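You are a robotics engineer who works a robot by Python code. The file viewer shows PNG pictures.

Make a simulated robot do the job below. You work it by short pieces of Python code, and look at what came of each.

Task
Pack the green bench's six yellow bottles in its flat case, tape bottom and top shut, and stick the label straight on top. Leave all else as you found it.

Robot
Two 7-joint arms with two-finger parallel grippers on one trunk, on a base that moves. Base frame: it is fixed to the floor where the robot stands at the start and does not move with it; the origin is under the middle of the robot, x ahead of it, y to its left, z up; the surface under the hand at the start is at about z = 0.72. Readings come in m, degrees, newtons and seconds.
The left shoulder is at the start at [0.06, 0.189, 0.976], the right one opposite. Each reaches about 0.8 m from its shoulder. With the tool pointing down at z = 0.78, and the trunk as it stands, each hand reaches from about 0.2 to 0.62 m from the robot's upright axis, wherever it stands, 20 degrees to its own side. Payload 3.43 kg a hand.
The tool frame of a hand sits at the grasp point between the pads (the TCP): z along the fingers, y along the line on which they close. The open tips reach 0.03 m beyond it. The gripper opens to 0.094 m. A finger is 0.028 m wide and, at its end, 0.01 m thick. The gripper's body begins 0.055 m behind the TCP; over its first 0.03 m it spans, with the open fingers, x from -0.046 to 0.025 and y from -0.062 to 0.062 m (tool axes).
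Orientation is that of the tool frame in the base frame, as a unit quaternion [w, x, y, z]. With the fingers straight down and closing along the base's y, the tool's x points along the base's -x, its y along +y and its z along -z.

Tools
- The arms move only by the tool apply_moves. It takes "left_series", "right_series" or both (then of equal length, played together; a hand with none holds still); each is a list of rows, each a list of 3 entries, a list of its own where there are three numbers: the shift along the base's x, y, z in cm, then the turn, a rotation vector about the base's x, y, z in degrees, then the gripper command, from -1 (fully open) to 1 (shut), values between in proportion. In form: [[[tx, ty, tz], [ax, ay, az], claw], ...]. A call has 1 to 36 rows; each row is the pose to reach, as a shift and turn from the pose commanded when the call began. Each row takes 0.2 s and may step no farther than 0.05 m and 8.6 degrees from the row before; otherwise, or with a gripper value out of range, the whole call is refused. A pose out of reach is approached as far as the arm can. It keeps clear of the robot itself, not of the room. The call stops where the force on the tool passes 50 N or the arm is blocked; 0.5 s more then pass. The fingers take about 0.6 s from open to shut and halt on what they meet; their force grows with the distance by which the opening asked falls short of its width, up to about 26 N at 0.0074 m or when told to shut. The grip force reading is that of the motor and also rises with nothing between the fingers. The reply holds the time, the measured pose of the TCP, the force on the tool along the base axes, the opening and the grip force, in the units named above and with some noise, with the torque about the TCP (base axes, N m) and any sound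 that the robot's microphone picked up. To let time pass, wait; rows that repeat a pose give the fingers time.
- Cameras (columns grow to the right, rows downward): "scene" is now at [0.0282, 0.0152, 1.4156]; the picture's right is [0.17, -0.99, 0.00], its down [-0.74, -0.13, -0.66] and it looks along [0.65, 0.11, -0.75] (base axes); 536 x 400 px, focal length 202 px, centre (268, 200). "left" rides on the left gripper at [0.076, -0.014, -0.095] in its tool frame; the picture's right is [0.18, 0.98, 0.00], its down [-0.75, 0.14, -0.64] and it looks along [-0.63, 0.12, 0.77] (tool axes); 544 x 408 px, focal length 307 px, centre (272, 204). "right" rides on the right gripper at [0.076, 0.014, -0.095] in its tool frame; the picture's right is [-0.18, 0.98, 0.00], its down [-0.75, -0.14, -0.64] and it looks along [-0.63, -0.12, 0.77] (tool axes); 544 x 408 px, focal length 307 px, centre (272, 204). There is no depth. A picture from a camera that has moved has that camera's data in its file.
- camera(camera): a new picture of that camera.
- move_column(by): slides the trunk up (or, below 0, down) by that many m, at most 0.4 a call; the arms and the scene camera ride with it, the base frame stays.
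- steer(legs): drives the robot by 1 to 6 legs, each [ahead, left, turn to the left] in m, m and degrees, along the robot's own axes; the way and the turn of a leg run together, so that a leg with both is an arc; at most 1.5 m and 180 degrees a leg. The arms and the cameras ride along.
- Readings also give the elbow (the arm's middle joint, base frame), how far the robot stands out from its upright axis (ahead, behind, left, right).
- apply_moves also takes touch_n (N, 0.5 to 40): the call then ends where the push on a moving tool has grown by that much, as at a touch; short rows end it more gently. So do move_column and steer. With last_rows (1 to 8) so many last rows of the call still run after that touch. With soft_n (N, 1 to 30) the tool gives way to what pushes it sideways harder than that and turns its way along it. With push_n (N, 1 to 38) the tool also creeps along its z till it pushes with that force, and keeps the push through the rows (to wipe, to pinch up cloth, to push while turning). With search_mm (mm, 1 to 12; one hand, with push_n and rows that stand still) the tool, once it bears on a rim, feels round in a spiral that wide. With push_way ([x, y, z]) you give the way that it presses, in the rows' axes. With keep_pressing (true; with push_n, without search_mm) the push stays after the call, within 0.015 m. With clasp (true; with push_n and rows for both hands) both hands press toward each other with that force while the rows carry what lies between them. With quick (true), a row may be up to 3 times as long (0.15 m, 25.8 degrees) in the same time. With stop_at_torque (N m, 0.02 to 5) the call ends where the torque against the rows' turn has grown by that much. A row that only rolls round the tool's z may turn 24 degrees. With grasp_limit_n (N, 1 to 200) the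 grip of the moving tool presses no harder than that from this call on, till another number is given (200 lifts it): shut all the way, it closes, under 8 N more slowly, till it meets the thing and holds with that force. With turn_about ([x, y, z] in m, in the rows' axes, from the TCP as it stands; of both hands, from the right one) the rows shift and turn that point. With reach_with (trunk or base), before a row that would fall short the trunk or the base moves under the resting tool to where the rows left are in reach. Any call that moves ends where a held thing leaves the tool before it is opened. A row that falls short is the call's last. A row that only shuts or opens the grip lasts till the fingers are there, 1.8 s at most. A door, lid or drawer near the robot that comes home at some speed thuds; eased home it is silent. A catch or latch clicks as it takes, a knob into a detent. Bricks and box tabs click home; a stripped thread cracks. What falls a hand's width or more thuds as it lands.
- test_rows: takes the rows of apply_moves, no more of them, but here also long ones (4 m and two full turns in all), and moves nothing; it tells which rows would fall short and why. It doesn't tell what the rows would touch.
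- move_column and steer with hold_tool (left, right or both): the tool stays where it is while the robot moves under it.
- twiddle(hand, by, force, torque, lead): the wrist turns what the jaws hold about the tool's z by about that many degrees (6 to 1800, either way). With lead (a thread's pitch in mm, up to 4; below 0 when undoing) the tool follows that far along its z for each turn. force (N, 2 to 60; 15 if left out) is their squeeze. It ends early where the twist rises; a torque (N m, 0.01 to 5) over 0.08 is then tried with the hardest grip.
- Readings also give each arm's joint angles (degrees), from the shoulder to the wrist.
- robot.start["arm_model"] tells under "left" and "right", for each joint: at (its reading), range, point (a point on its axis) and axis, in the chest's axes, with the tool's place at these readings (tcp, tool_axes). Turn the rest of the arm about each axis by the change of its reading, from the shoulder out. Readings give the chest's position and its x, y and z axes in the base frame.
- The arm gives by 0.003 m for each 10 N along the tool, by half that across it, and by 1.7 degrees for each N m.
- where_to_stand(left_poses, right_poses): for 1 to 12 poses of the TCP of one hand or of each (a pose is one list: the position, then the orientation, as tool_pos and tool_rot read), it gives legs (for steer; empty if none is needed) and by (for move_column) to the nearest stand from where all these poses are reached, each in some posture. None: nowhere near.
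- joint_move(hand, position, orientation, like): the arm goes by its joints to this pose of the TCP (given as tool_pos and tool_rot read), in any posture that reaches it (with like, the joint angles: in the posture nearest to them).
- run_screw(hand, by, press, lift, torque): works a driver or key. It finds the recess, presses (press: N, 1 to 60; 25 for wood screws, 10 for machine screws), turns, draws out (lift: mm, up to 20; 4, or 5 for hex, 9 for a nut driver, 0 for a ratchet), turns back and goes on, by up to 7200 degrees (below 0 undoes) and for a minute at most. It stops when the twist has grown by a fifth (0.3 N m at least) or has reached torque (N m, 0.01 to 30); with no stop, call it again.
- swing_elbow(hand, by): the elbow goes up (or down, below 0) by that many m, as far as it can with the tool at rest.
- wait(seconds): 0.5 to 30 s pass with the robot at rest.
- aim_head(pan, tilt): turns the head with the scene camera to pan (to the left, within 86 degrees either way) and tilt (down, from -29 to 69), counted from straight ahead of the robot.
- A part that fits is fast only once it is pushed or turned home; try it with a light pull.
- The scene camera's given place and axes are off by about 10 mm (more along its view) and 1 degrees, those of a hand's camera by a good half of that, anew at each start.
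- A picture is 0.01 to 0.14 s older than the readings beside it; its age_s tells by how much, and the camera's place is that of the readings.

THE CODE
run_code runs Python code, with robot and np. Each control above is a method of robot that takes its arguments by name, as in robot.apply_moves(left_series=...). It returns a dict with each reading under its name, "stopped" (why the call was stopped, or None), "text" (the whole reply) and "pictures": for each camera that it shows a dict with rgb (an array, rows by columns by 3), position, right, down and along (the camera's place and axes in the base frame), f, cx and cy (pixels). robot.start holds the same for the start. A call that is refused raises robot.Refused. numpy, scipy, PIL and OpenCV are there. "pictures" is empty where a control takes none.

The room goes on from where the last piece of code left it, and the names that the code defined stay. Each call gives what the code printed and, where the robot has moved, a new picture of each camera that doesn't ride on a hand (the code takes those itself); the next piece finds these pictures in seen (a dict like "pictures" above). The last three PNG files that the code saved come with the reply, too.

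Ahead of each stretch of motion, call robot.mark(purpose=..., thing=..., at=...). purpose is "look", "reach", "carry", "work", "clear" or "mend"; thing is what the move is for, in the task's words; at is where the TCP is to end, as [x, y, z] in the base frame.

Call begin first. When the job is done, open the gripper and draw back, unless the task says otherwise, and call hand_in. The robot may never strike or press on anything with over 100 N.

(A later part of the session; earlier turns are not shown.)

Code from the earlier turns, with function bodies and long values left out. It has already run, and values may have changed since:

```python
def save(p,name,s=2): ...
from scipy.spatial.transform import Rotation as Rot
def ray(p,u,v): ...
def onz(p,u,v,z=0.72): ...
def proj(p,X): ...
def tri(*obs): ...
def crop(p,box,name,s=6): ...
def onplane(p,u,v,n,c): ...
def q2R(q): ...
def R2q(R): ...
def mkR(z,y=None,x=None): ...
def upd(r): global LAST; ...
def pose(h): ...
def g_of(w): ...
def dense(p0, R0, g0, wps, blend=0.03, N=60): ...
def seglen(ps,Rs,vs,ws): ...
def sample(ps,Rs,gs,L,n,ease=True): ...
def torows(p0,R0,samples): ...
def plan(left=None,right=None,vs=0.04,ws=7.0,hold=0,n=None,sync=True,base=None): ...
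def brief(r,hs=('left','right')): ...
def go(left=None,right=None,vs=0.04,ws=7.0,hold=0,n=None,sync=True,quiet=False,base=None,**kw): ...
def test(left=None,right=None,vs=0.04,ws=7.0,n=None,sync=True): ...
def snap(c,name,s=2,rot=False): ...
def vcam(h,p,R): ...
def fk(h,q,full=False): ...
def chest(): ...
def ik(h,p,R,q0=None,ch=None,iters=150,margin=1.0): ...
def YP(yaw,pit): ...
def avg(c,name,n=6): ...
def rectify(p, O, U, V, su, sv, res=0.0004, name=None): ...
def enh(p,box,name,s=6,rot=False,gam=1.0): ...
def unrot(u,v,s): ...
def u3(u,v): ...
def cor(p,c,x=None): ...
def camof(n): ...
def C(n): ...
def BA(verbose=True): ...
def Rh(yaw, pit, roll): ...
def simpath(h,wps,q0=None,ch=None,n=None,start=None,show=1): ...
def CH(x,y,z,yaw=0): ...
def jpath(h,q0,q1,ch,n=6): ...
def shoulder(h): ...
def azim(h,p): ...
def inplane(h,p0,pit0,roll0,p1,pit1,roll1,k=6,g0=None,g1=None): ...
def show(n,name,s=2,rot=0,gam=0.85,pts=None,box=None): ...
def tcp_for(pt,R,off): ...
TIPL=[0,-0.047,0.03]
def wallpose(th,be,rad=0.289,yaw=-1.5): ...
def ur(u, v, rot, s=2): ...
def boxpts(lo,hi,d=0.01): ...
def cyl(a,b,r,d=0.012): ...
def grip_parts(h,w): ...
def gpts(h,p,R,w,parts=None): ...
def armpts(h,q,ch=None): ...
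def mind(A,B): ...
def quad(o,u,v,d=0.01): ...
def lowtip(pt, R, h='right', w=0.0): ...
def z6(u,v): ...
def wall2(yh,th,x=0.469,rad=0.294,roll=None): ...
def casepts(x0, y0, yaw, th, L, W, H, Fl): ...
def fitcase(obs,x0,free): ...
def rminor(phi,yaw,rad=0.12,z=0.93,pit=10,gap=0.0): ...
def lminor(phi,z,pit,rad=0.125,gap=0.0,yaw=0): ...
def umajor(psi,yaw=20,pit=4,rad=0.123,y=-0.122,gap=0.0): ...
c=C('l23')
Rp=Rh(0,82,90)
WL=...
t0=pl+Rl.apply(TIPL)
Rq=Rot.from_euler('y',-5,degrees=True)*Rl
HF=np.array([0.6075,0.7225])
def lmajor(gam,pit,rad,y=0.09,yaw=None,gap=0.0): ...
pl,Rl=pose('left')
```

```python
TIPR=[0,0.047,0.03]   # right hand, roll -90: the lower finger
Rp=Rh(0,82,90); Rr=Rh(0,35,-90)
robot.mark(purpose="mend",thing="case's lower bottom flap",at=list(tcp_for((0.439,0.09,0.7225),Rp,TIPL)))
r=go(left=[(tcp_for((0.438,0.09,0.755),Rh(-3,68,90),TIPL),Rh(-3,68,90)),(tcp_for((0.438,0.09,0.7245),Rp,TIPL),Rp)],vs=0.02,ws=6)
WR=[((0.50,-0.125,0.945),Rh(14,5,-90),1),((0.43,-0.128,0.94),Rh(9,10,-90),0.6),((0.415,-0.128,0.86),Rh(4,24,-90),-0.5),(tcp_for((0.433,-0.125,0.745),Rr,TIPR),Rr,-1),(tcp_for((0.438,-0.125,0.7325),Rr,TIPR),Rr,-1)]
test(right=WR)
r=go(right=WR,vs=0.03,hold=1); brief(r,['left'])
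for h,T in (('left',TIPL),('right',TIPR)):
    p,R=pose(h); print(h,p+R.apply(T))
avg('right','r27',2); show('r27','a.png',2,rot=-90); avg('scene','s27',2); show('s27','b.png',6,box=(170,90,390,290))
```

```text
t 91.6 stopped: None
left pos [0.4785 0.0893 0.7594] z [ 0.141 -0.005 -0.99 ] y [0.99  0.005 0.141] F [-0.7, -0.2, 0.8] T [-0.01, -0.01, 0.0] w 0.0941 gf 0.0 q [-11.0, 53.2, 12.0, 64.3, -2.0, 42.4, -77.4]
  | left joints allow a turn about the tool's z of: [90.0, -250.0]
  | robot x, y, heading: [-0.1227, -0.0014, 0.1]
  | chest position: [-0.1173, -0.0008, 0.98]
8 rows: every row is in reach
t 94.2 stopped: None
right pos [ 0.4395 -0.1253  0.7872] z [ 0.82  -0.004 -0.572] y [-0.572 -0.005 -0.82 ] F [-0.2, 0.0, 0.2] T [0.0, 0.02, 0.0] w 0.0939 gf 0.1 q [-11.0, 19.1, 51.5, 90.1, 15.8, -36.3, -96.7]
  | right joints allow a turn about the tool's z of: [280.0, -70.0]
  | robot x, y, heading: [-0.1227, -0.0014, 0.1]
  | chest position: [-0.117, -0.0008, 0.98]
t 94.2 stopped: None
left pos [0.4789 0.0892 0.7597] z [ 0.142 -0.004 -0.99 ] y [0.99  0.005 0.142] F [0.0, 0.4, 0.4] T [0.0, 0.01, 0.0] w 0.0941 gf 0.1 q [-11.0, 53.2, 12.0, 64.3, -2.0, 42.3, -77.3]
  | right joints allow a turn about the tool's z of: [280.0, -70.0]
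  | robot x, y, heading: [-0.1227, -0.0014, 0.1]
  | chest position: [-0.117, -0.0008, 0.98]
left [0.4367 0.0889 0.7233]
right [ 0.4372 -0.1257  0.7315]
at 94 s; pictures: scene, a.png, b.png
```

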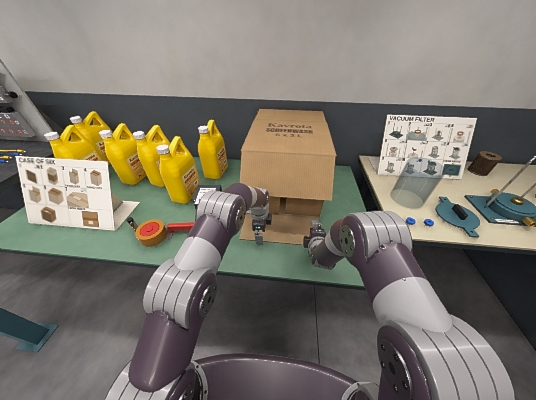

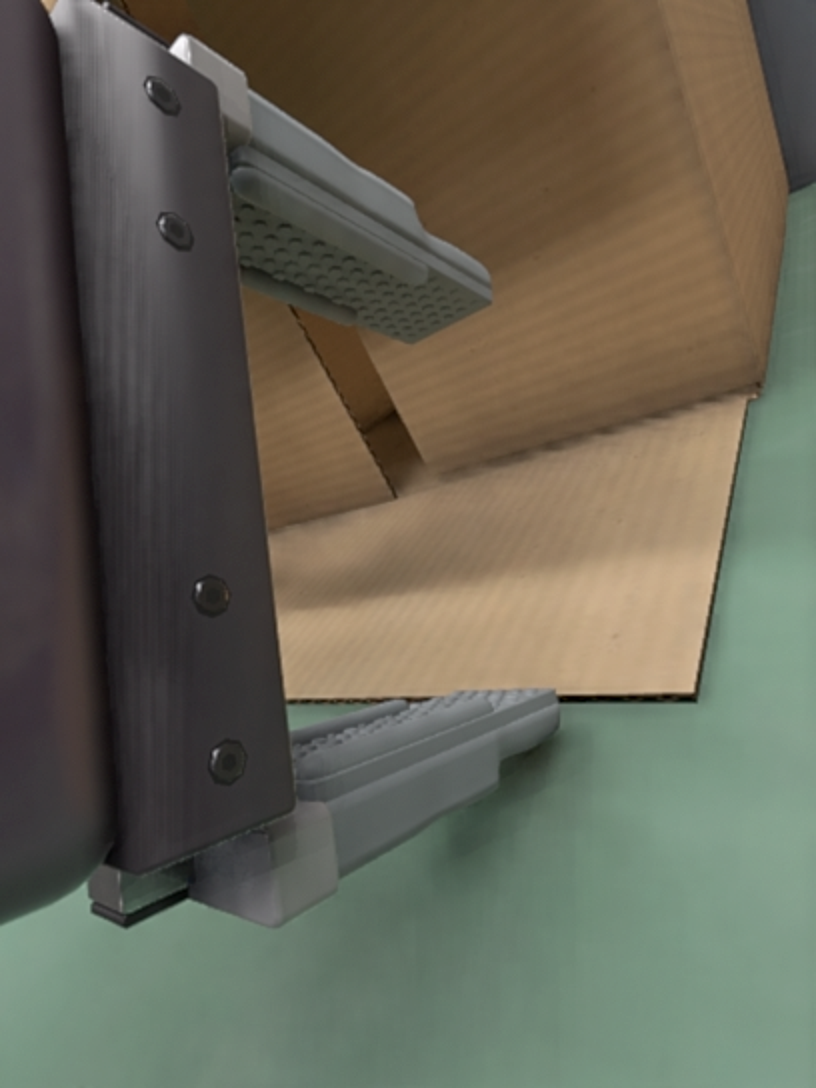

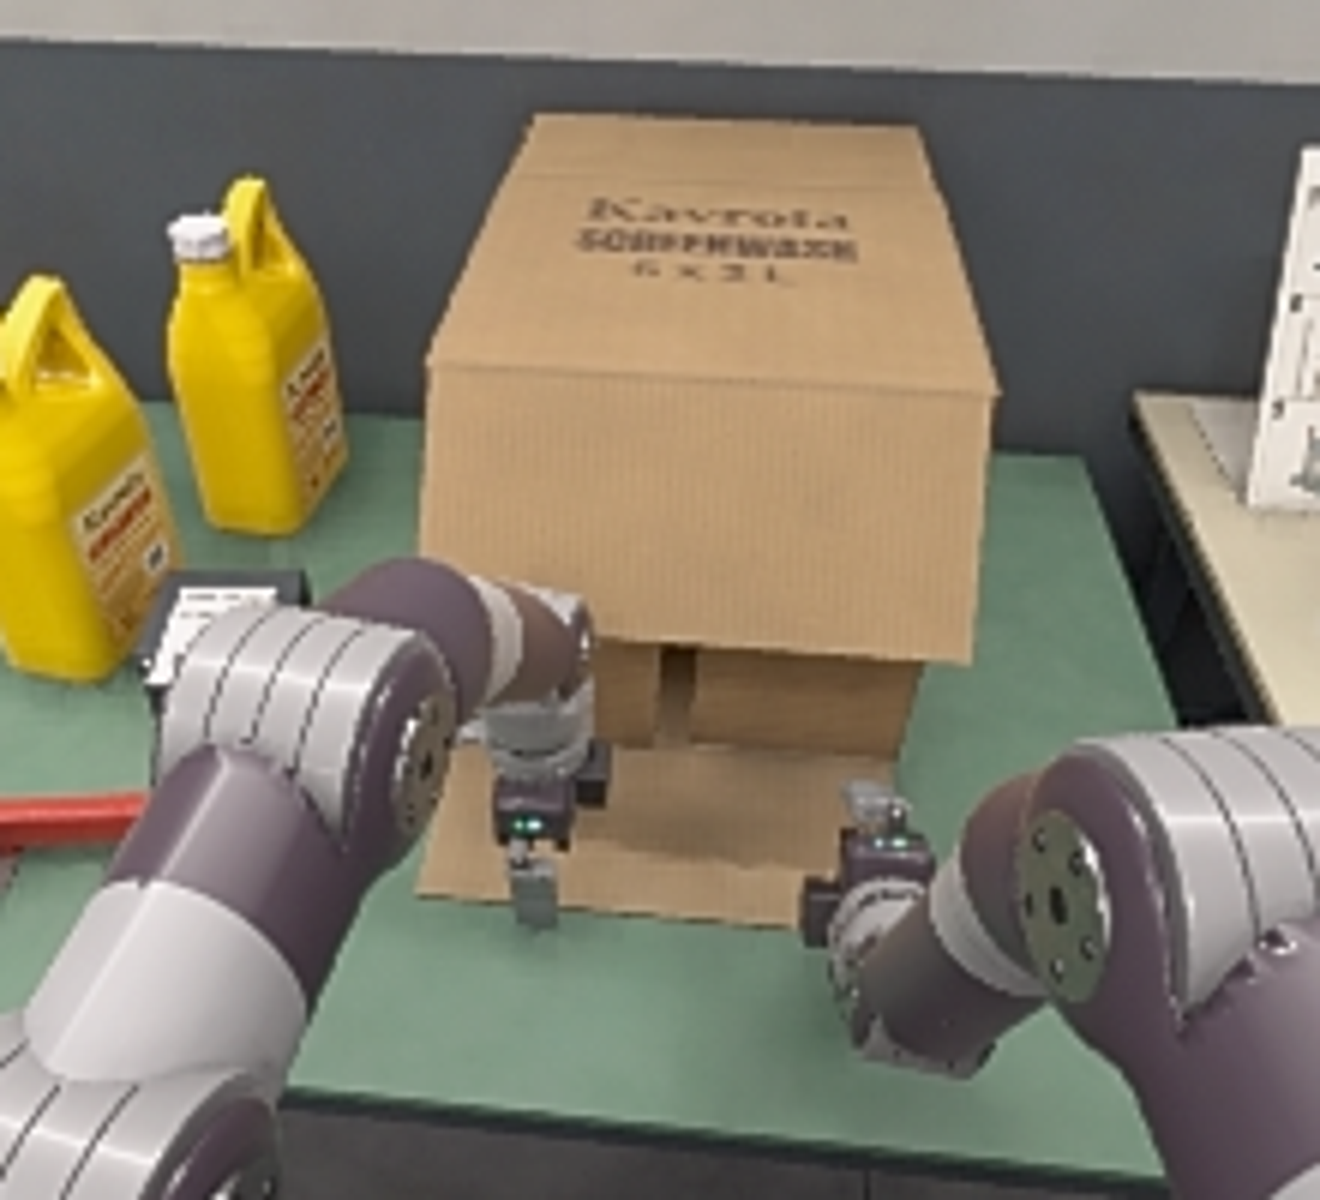

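```python
d=C('r27'); print(onz(d,*ur(696,693,-90),0.7238),onz(d,*ur(300,698,-90),0.7238))
robot.mark(purpose="work",thing="case's lower bottom flap",at=list(tcp_for((0.452,-0.125,0.732),Rr,TIPR)))
r=go(left=[(tcp_for((0.439,0.089,0.7218),Rp,TIPL),Rp),(tcp_for((0.4502,0.089,0.7213),Rp,TIPL),Rp)],right=[(tcp_for((0.438,-0.125,0.731),Rr,TIPR),Rr),(tcp_for((0.439,-0.125,0.7298),Rr,TIPR),Rr)],n=4,hold=1)
pl,Rl=pose('left'); t0=pl+Rl.apply(TIPL); pr,Rr_=pose('right'); print(t0,pr+Rr_.apply(TIPR))
Rq=Rot.from_euler('y',-3,degrees=True)*Rl; pl1=tcp_for(t0+[0.002,0,0.016],Rq,TIPL)
SL=sample([pl,pl1],[Rl,Rq],[-1,-1],[1],3,False); SL+=[SL[-1]]*3
SR=[(pr,Rr_,-1)]*3+[(pr+[0.007,0,0.0005],Rr_,-1),(pr+[0.014,0,0.002],Rr_,-1),(pr+[0.015,0,0.004],Rr_,-1)]
r=upd(robot.apply_moves(left_series=torows(pl,Rl,SL),right_series=torows(pr,Rr_,SR))); brief(r)
for h,T in (('left',TIPL),('right',TIPR)):
    p,R=pose(h); print(h,p+R.apply(T))
avg('right','r28',2); show('r28','a.png',2,rot=-90)
```

```text
[ 0.4424 -0.1666  0.7238] [ 0.4437 -0.0357  0.7238]
t 95.6 stopped: None
left pos [0.4888 0.0887 0.7573] z [ 0.126  0.007 -0.992] y [ 0.992 -0.     0.126] F [-9.0, 1.1, 1.2] T [0.01, 0.33, -0.04] w 0.0941 gf 0.2 q [-10.9, 57.4, 9.8, 59.4, -2.2, 46.4, -77.6]
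right pos [ 0.4418 -0.1253  0.7859] z [ 0.819 -0.001 -0.574] y [-0.574  0.003 -0.819] F [-0.1, 0.2, -0.3] T [0.02, 0.03, -0.02] w 0.0939 gf 0.1 q [-10.9, 19.8, 51.3, 89.3, 15.2, -35.9, -96.0]
  | left joints allow a turn about the tool's z of: [90.0, -250.0]
  | right joints allow a turn about the tool's z of: [280.0, -70.0]
  | the left wrist leant on something, up to 5 N
  | robot x, y, heading: [-0.1228, -0.0014, 0.1]
  | chest position: [-0.1167, 0.0002, 0.98]
[0.4459 0.0889 0.7216] [ 0.4394 -0.1252  0.7302]
t 97.1 stopped: None
left pos [0.4925 0.0887 0.7774] z [ 0.192  0.003 -0.981] y [0.981 0.004 0.192] F [0.1, -0.7, 0.5] T [-0.01, -0.02, 0.03] w 0.0941 gf 0.0 q [-11.1, 52.8, 11.2, 63.0, -3.3, 42.2, -76.5]
right pos [ 0.4531 -0.1244  0.787 ] z [ 0.806 -0.001 -0.592] y [-0.592  0.006 -0.806] F [-8.8, -0.3, -0.7] T [-0.01, 0.53, -0.11] w 0.0939 gf 0.0 q [-10.5, 21.3, 49.3, 87.4, 16.1, -32.4, -97.2]
  | left joints allow a turn about the tool's z of: [90.0, -240.0]
  | right joints allow a turn about the tool's z of: [280.0, -70.0]
  | the left wrist leant on something, up to 5 N
  | robot x, y, heading: [-0.1228, -0.0014, 0.1]
  | chest position: [-0.1164, 0.0004, 0.98]
left [0.4521 0.0886 0.739 ]
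right [ 0.4495 -0.1242  0.7314]
at 97 s; pictures: scene, a.png
```

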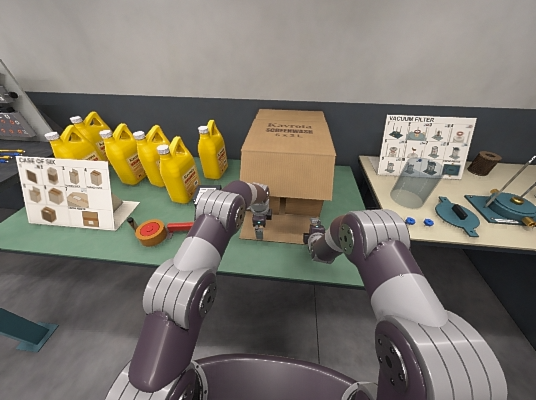

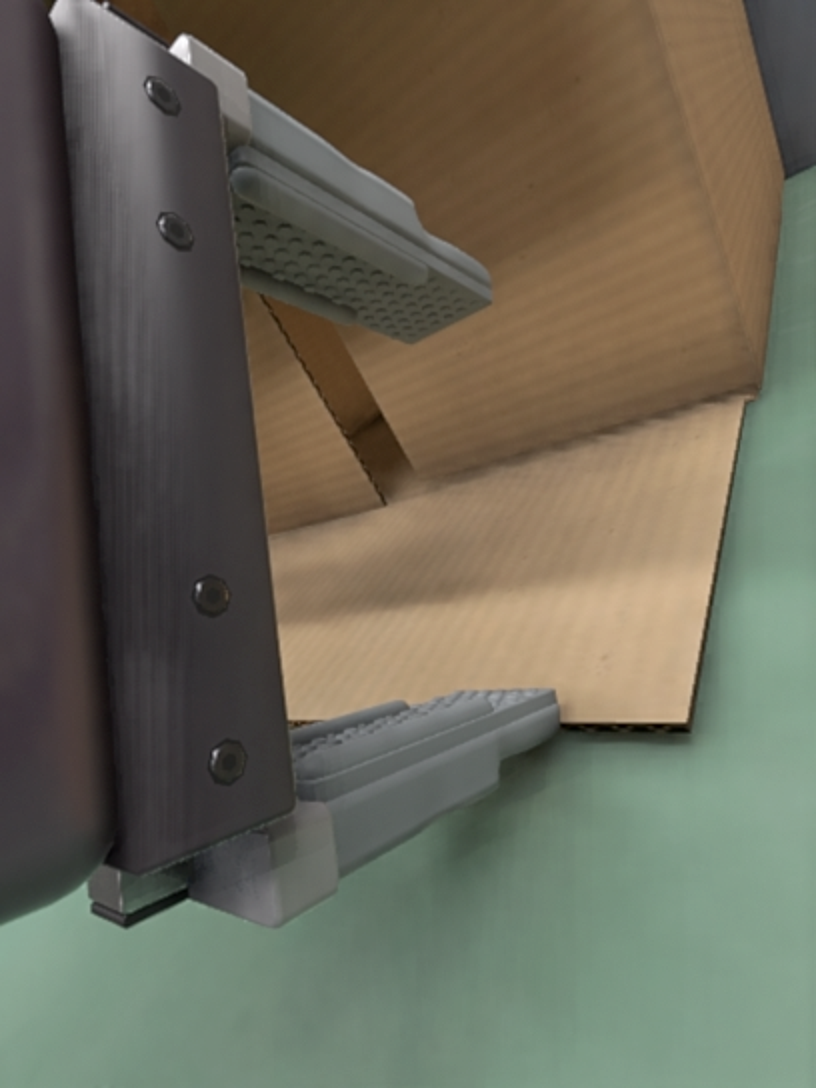

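```python
avg('scene','s28',3); show('s28','b.png',6,box=(170,90,390,290))
s=C('s27')
for ps in (55,60,65,70):
    X=np.array([0.601-0.162*np.cos(np.radians(ps)),-0.166,1.05-0.162*np.sin(np.radians(ps))]); print(ps,X,(proj(s,X)-[170,90])*6)
```

```text
55 [ 0.5081 -0.166   0.9173] [952.1111 664.1583]
60 [ 0.52   -0.166   0.9097] [947.3478 660.5601]
65 [ 0.5325 -0.166   0.9032] [942.9663 655.2262]
70 [ 0.5456 -0.166   0.8978] [938.9745 648.2789]
at 97 s; pictures: b.png
```

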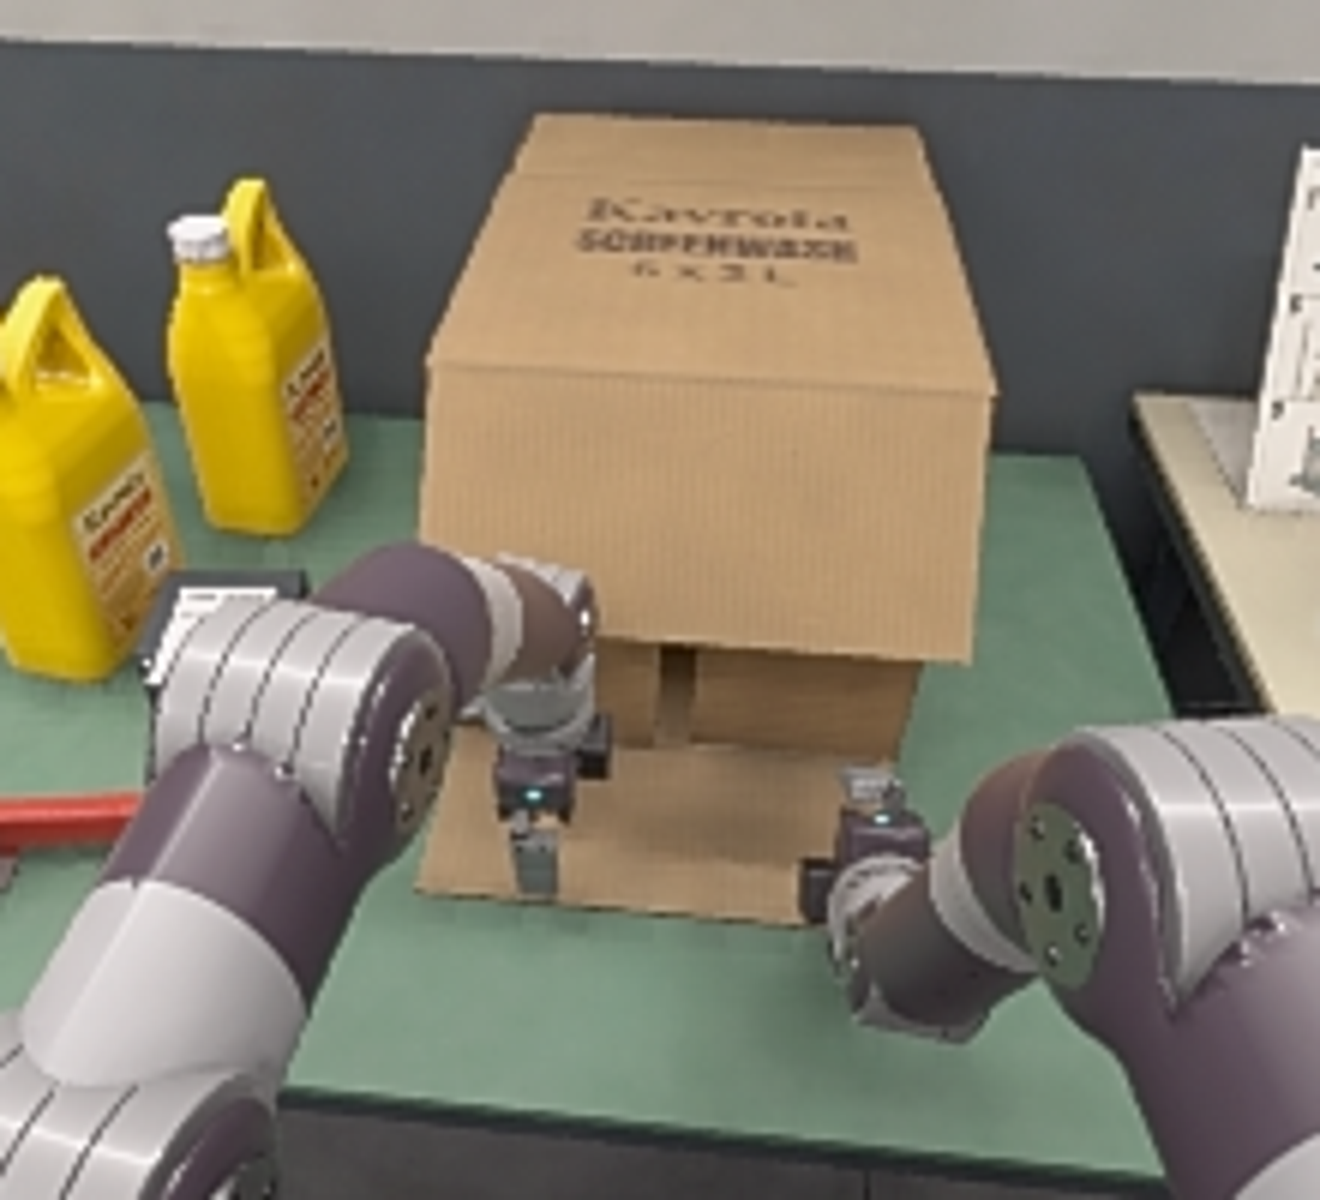

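```python
pl,Rl=pose('left')
pA=np.array([0.45,0.085,0.80]); pB=np.array([0.425,0.045,0.925])
WL=[(pA,Rh(azim('left',pA),72,85),-0.6)]+inplane('left',pA,72,85,pB,36,90,4,-0.6,1)
Rr=Rh(0,27,-90)
WR=[(tcp_for((0.421,-0.125,0.733),Rr,TIPR),Rr)]
test(left=WL,right=WR)
robot.mark(purpose="mend",thing="case's upper bottom flap",at=list(pB))
r=go(left=WL,right=WR,vs=0.03,hold=1)
avg('left','l29',2); show('l29','a.png',2,rot=90); avg('right','r29',2); avg('scene','s29',2); show('s29','b.png',6,box=(170,90,390,290))
```

```text
7 rows: every row is in reach
t 99.2 stopped: None
left pos [0.4282 0.0459 0.9237] z [ 0.774 -0.234 -0.588] y [ 0.562 -0.173  0.809] F [0.3, -0.1, 0.0] T [0.01, -0.03, 0.0] w 0.0 gf 20.9 q [-16.4, 8.5, 29.7, 104.8, -0.8, -17.0, -89.7]
right pos [ 0.4203 -0.1248  0.7909] z [ 0.9    0.001 -0.436] y [-0.436  0.001 -0.9  ] F [0.1, 0.2, -0.3] T [0.02, -0.03, 0.0] w 0.0939 gf 0.1 q [-12.2, 17.4, 57.9, 92.6, 13.9, -52.5, -93.2]
  | left joints allow a turn about the tool's z of: [80.0, -260.0]
  | right joints allow a turn about the tool's z of: [270.0, -80.0]
  | robot x, y, heading: [-0.1227, -0.0014, 0.1]
  | chest position: [-0.1167, -0.0005, 0.9792]
at 99 s; pictures: scene, a.png, b.png
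```

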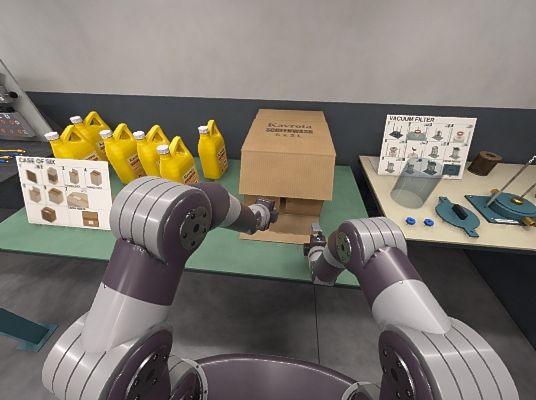

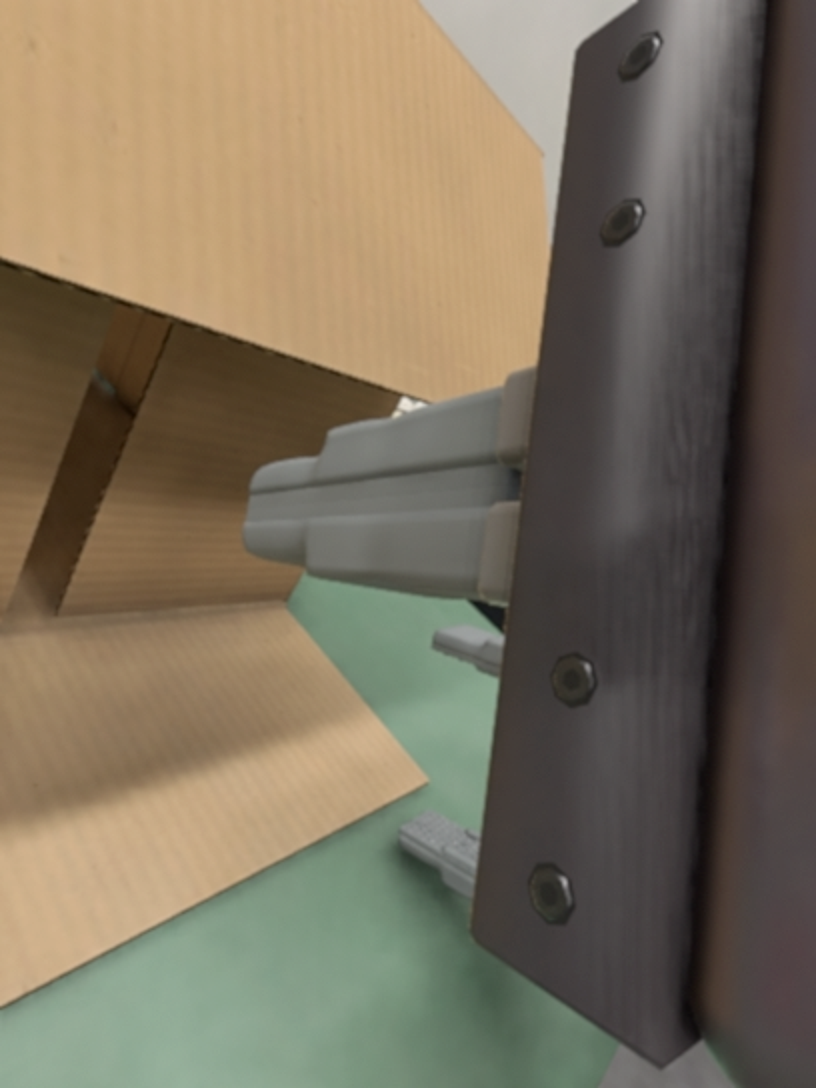

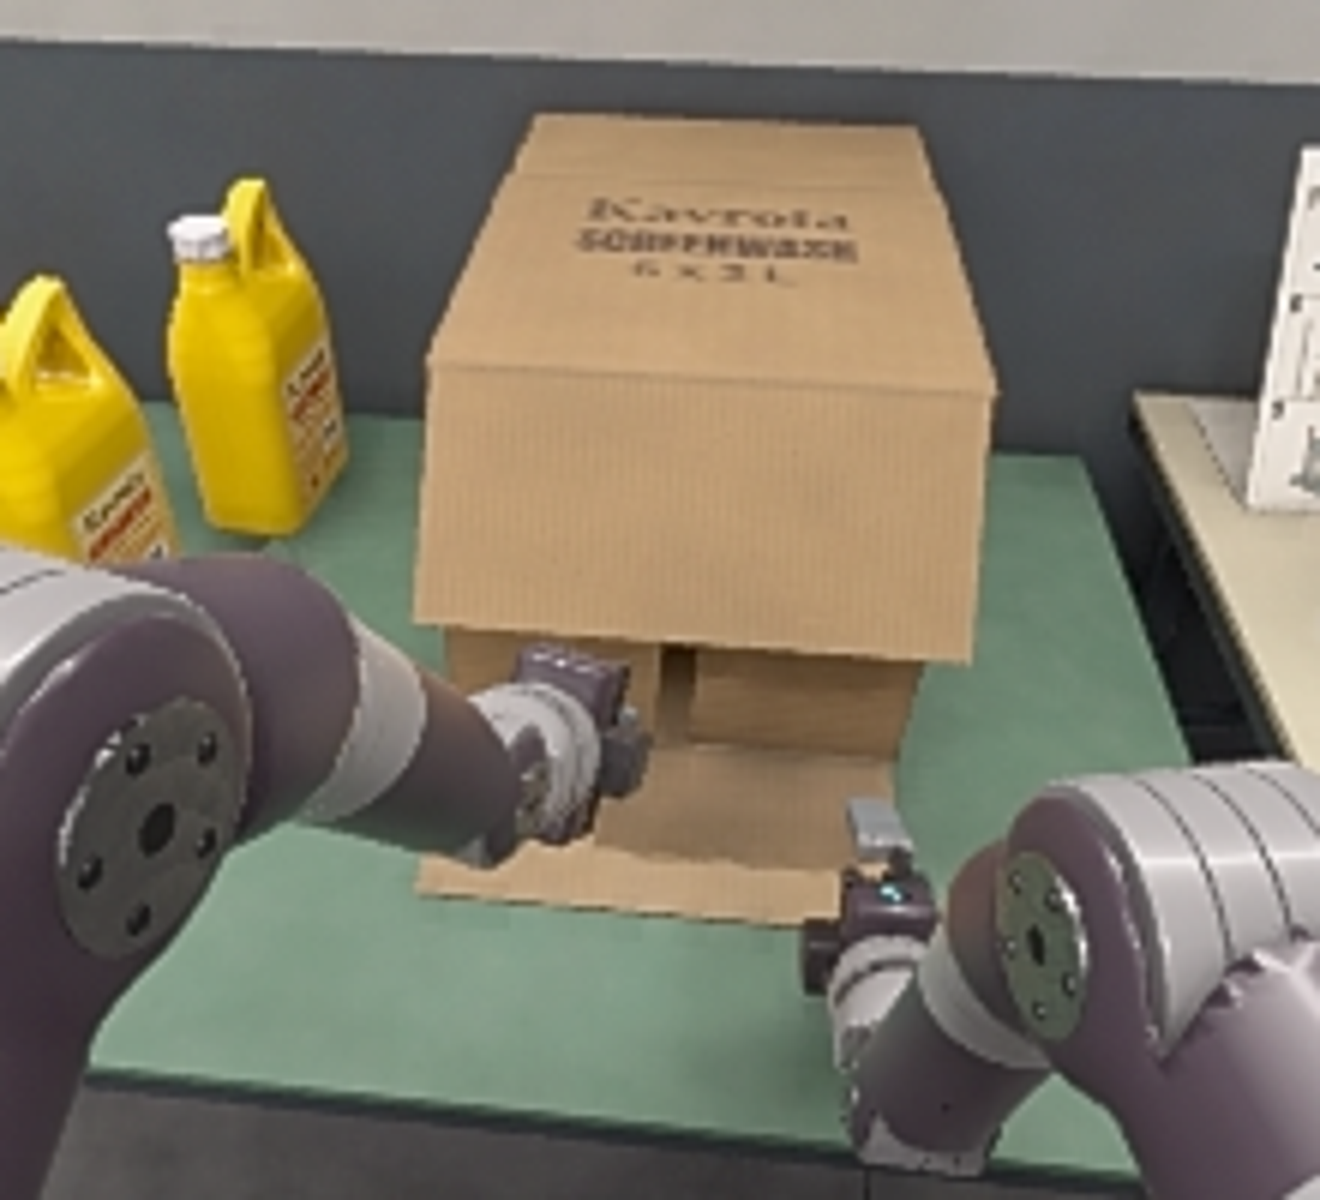

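```python
def planeof(p,a,b):
    n=np.cross(ray(p,*a),ray(p,*b)); n/=np.linalg.norm(n); return n,n@p['position']
c=C('l29'); s=C('s29')
n,k=planeof(c,ur(2,258,90),ur(400,394,90))
eL=onplane(s,*z6(414,623),n,k); eR=onplane(s,*z6(971,664),n,k); print(eL,eR)
print('floor flap corner',tri((c,*ur(428,783,90)),(C('r28'),*ur(690,722,-90))),onz(c,*ur(428,783,90),0.724))
print('roof corner',tri((c,*ur(543,152,90)),(s,*z6(997,392))))
show('r29','a.png',2,rot=-90)
```

```text
[0.4987 0.172  0.9297] [ 0.4986 -0.1745  0.9265]
floor flap corner (array([ 0.4447, -0.166 ,  0.7245]), [array([ 1.8, -0.1]), array([5. , 0.8])]) [ 0.4429 -0.1646  0.724 ]
roof corner (array([ 0.608 , -0.1787,  1.0521]), [array([ 0.4, -0.1]), array([0.1, 0.1])])
at 99 s; pictures: a.png
```

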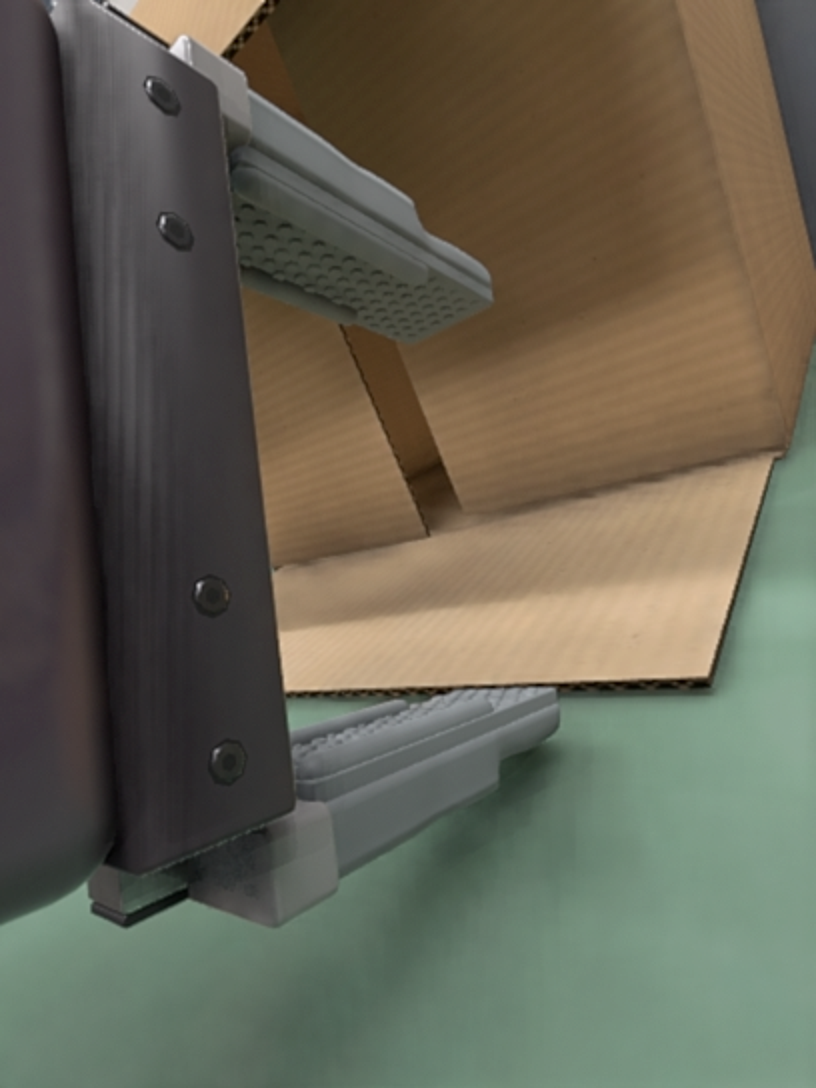

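```python
Rk=Rh(-11,33,90); K=np.array([0.500,-0.002,0.9265]); OK_=[0,0.011,0.016]
WL=[(tcp_for(K+[-0.022,0.008,-0.018],Rk,OK_),Rk),(tcp_for(K+[-0.003,0,-0.006],Rk,OK_),Rk)]
robot.mark(purpose="work",thing="case's upper bottom flap",at=list(tcp_for(K+[-0.002,0,0.03],Rk,OK_)))
r=go(left=WL,vs=0.02,quiet=True)
r=go(left=[(tcp_for(K+[0.001,0,0.004],Rk,OK_),Rk),(tcp_for(K+[-0.002,0,0.03],Rk,OK_),Rk)],vs=0.008,hold=2)
avg('left','l30',2); show('l30','a.png',2,rot=90); avg('right','r30',2); show('r30','b.png',2,rot=-90)
```

```text
t 101.9 stopped: None
left pos [0.4759 0.0017 0.9552] z [ 0.817 -0.167 -0.552] y [ 0.541 -0.108  0.834] F [-5.4, 0.7, -3.1] T [-0.03, 0.06, 0.02] w 0.0 gf 20.5 q [-22.8, 20.4, 16.8, 97.6, 41.4, -14.5, -124.1]
  | left joints allow a turn about the tool's z of: [50.0, -360.0]
  | robot x, y, heading: [-0.1227, -0.0014, 0.1]
  | chest position: [-0.1169, -0.0006, 0.9792]
at 102 s; pictures: scene, a.png, b.png
```

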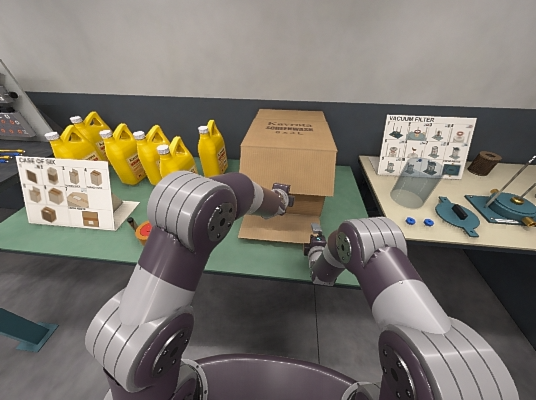

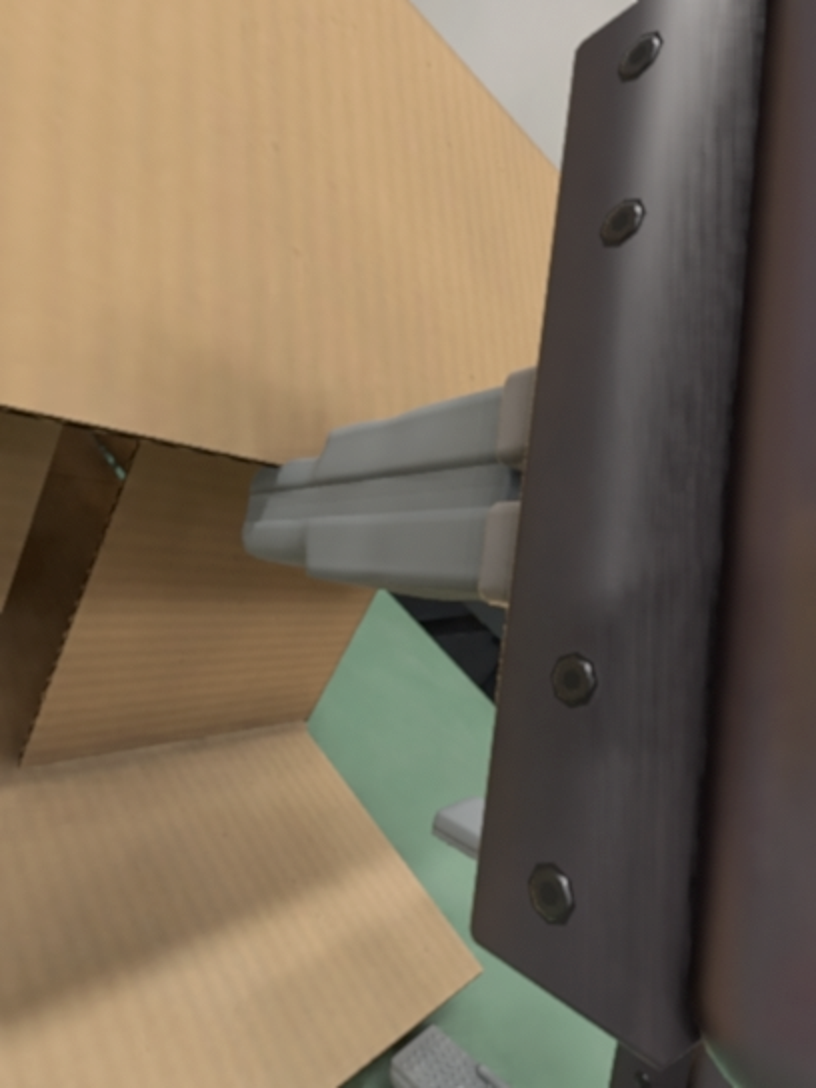

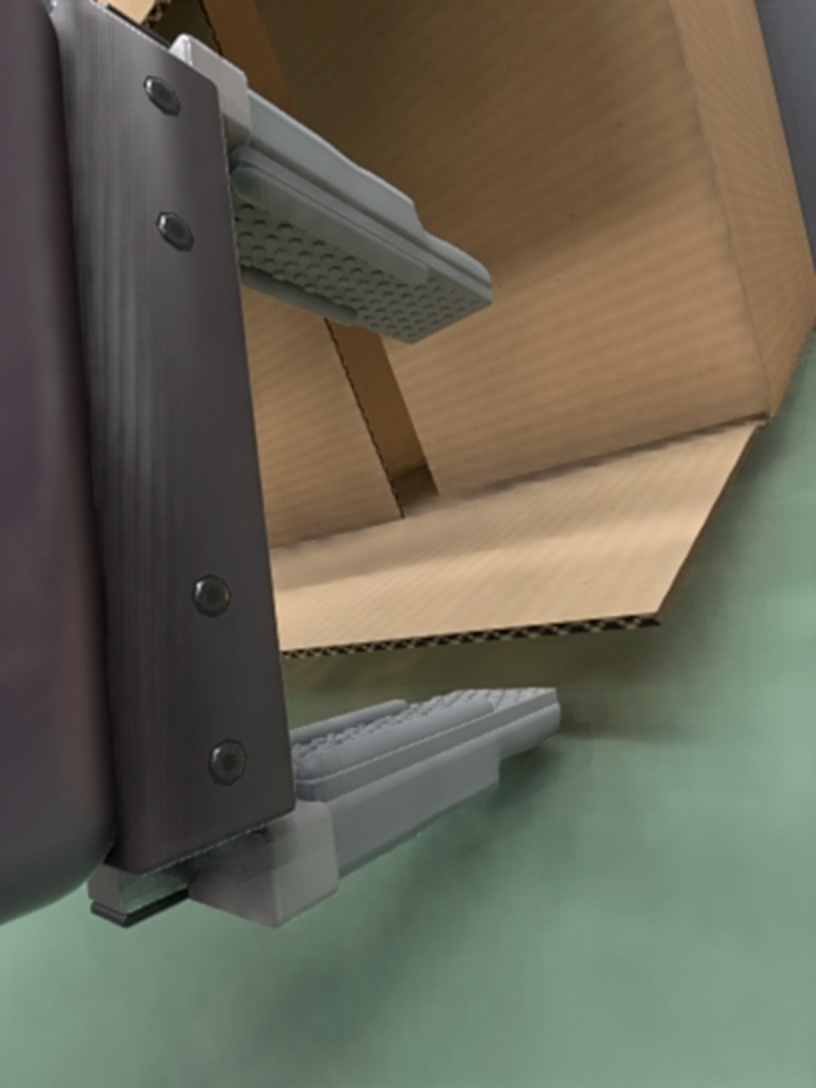

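```python
q,e=tri((C('l30'),*ur(483,969,90)),(C('r30'),*ur(658,613,-90))); print(q,e)
Ra=Rh(0,18,-90)
if q[2]>0.742:
    robot.mark(purpose="work",thing="case's lower bottom flap",at=list(tcp_for((0.475,-0.122,0.752),Ra,TIPR)))
    r=go(right=[(tcp_for((q[0]+0.005,-0.122,0.7335),Rh(0,22,-90),TIPR),Rh(0,22,-90)),(tcp_for((q[0]+0.02,-0.122,0.739),Ra,TIPR),Ra),(tcp_for((q[0]+0.04,-0.122,0.758),Rh(0,12,-90),TIPR),Rh(0,12,-90))],vs=0.012,ws=4,hold=1); brief(r,['left'])
    avg('right','r31',2); show('r31','b.png',2,rot=-90)
```

```text
[ 0.4294 -0.1662  0.7514] [array([-0.7, -0.2]), array([-1.3, -0.7])]
t 103.2 stopped: None
right pos [ 0.4469 -0.1242  0.8094] z [ 0.976  0.004 -0.217] y [-0.217 -0.002 -0.976] F [-6.5, -2.8, -1.6] T [-0.06, 0.19, -0.06] w 0.0939 gf 0.0 q [-11.9, 22.7, 60.3, 85.2, 12.5, -66.0, -92.8]
  | right joints allow a turn about the tool's z of: [260.0, -80.0]
  | robot x, y, heading: [-0.1227, -0.0014, 0.1]
  | chest position: [-0.1171, -0.0007, 0.9791]
t 103.2 stopped: None
left pos [0.4757 0.0019 0.9557] z [ 0.817 -0.164 -0.552] y [ 0.541 -0.11   0.834] F [-3.4, 2.1, -3.9] T [-0.04, 0.09, 0.04] w 0.0 gf 20.3 q [-22.7, 20.4, 16.7, 97.6, 41.6, -14.5, -124.3]
  | right joints allow a turn about the tool's z of: [260.0, -80.0]
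  | robot x, y, heading: [-0.1227, -0.0014, 0.1]
  | chest position: [-0.1171, -0.0007, 0.9791]
at 103 s; pictures: scene, b.png
```

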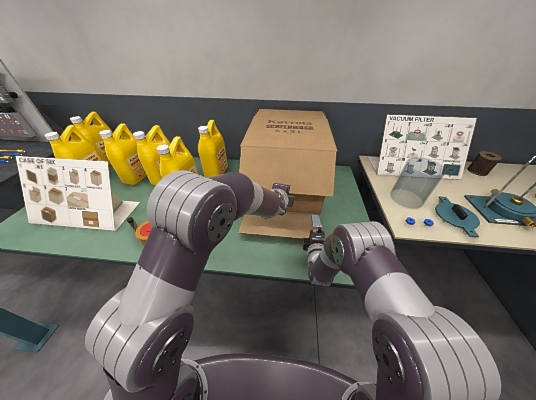

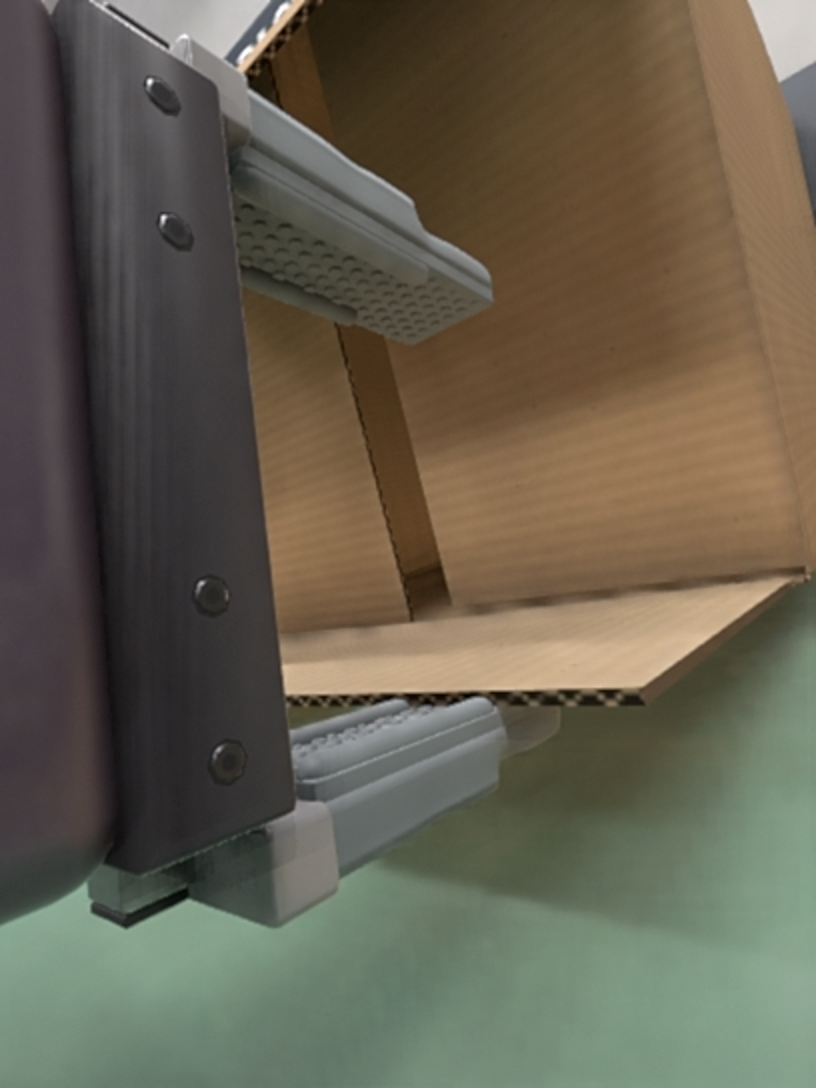

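```python
def umajorL(psi,pit,yaw,rad=0.125,y=0.035,gap=0.0,x0=0.603):
    f=np.radians(psi); u=np.array([-np.cos(f),-np.sin(f)]); n=np.array([-np.sin(f),np.cos(f)])
    t=np.array([x0,1.052])+u*rad+n*gap; R=Rh(yaw,pit,90)
    return tcp_for((t[0],y,t[1]),R,[0.0,-0.004,0.033]),R
pl,Rl=pose('left')
W1=[(pl+[0,0,-0.033],Rl),(pl+[-0.03,0.008,-0.025],Rl),(pl+[-0.028,0.025,0.012],Rh(-14,26,90))]
W2=[umajorL(48,20,-14,gap=0.012,x0=0.595),umajorL(60,17,-14,x0=0.598),umajorL(75,14,-14,x0=0.601),umajorL(86,12,-14)]
test(left=W1+W2)
robot.mark(purpose="work",thing="case's upper bottom flap",at=list(W2[-1][0]))
r=go(left=W1[:1],vs=0.01,quiet=True); brief(r)
r=go(left=W1[1:]+W2,vs=0.025,hold=2); brief(r,['right'])
avg('right','r32',2); show('r32','b.png',2,rot=-90); avg('scene','s32',2); show('s32','a.png',6,box=(170,90,390,290))
```

```text
7 rows: every row is in reach
t 104.2 stopped: None
left pos [ 0.4761 -0.0008  0.9231] z [ 0.821 -0.164 -0.546] y [ 0.536 -0.108  0.838] F [0.5, -0.1, 0.3] T [-0.03, -0.03, -0.02] w 0.0 gf 20.5 q [-22.8, 21.4, 22.4, 95.3, 32.2, -18.3, -114.5]
right pos [ 0.4492 -0.1234  0.8084] z [ 0.976  0.002 -0.217] y [-0.217 -0.004 -0.976] F [-3.0, -1.2, -3.8] T [-0.02, 0.21, -0.03] w 0.0939 gf 0.0 q [-12.0, 22.8, 60.2, 85.1, 12.7, -66.0, -92.9]
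  | left joints allow a turn about the tool's z of: [60.0, -360.0]
  | robot x, y, heading: [-0.1226, -0.0014, 0.1]
  | chest position: [-0.1163, -0.0009, 0.9792]
t 106.5 stopped: None
left pos [0.5642 0.0449 0.9388] z [ 0.949 -0.237 -0.208] y [ 0.201 -0.052  0.978] F [-2.5, -1.6, -0.2] T [0.0, 0.05, -0.05] w 0.0 gf 20.5 q [-12.6, 30.6, 29.3, 79.9, -2.3, -38.1, -88.7]
  | left joints allow a turn about the tool's z of: [80.0, -260.0]
  | robot x, y, heading: [-0.1227, -0.0014, 0.1]
  | chest position: [-0.1166, -0.0007, 0.9792]
t 106.5 stopped: None
right pos [ 0.4494 -0.123   0.8086] z [ 0.977  0.006 -0.213] y [-0.213 -0.005 -0.977] F [-2.6, 1.1, -3.1] T [0.0, 0.19, -0.03] w 0.0939 gf 0.1 q [-12.1, 22.8, 60.2, 85.1, 12.7, -66.0, -92.8]
  | left joints allow a turn about the tool's z of: [80.0, -260.0]
  | robot x, y, heading: [-0.1227, -0.0014, 0.1]
  | chest position: [-0.1166, -0.0007, 0.9792]
at 107 s; pictures: scene, b.png, a.png
```

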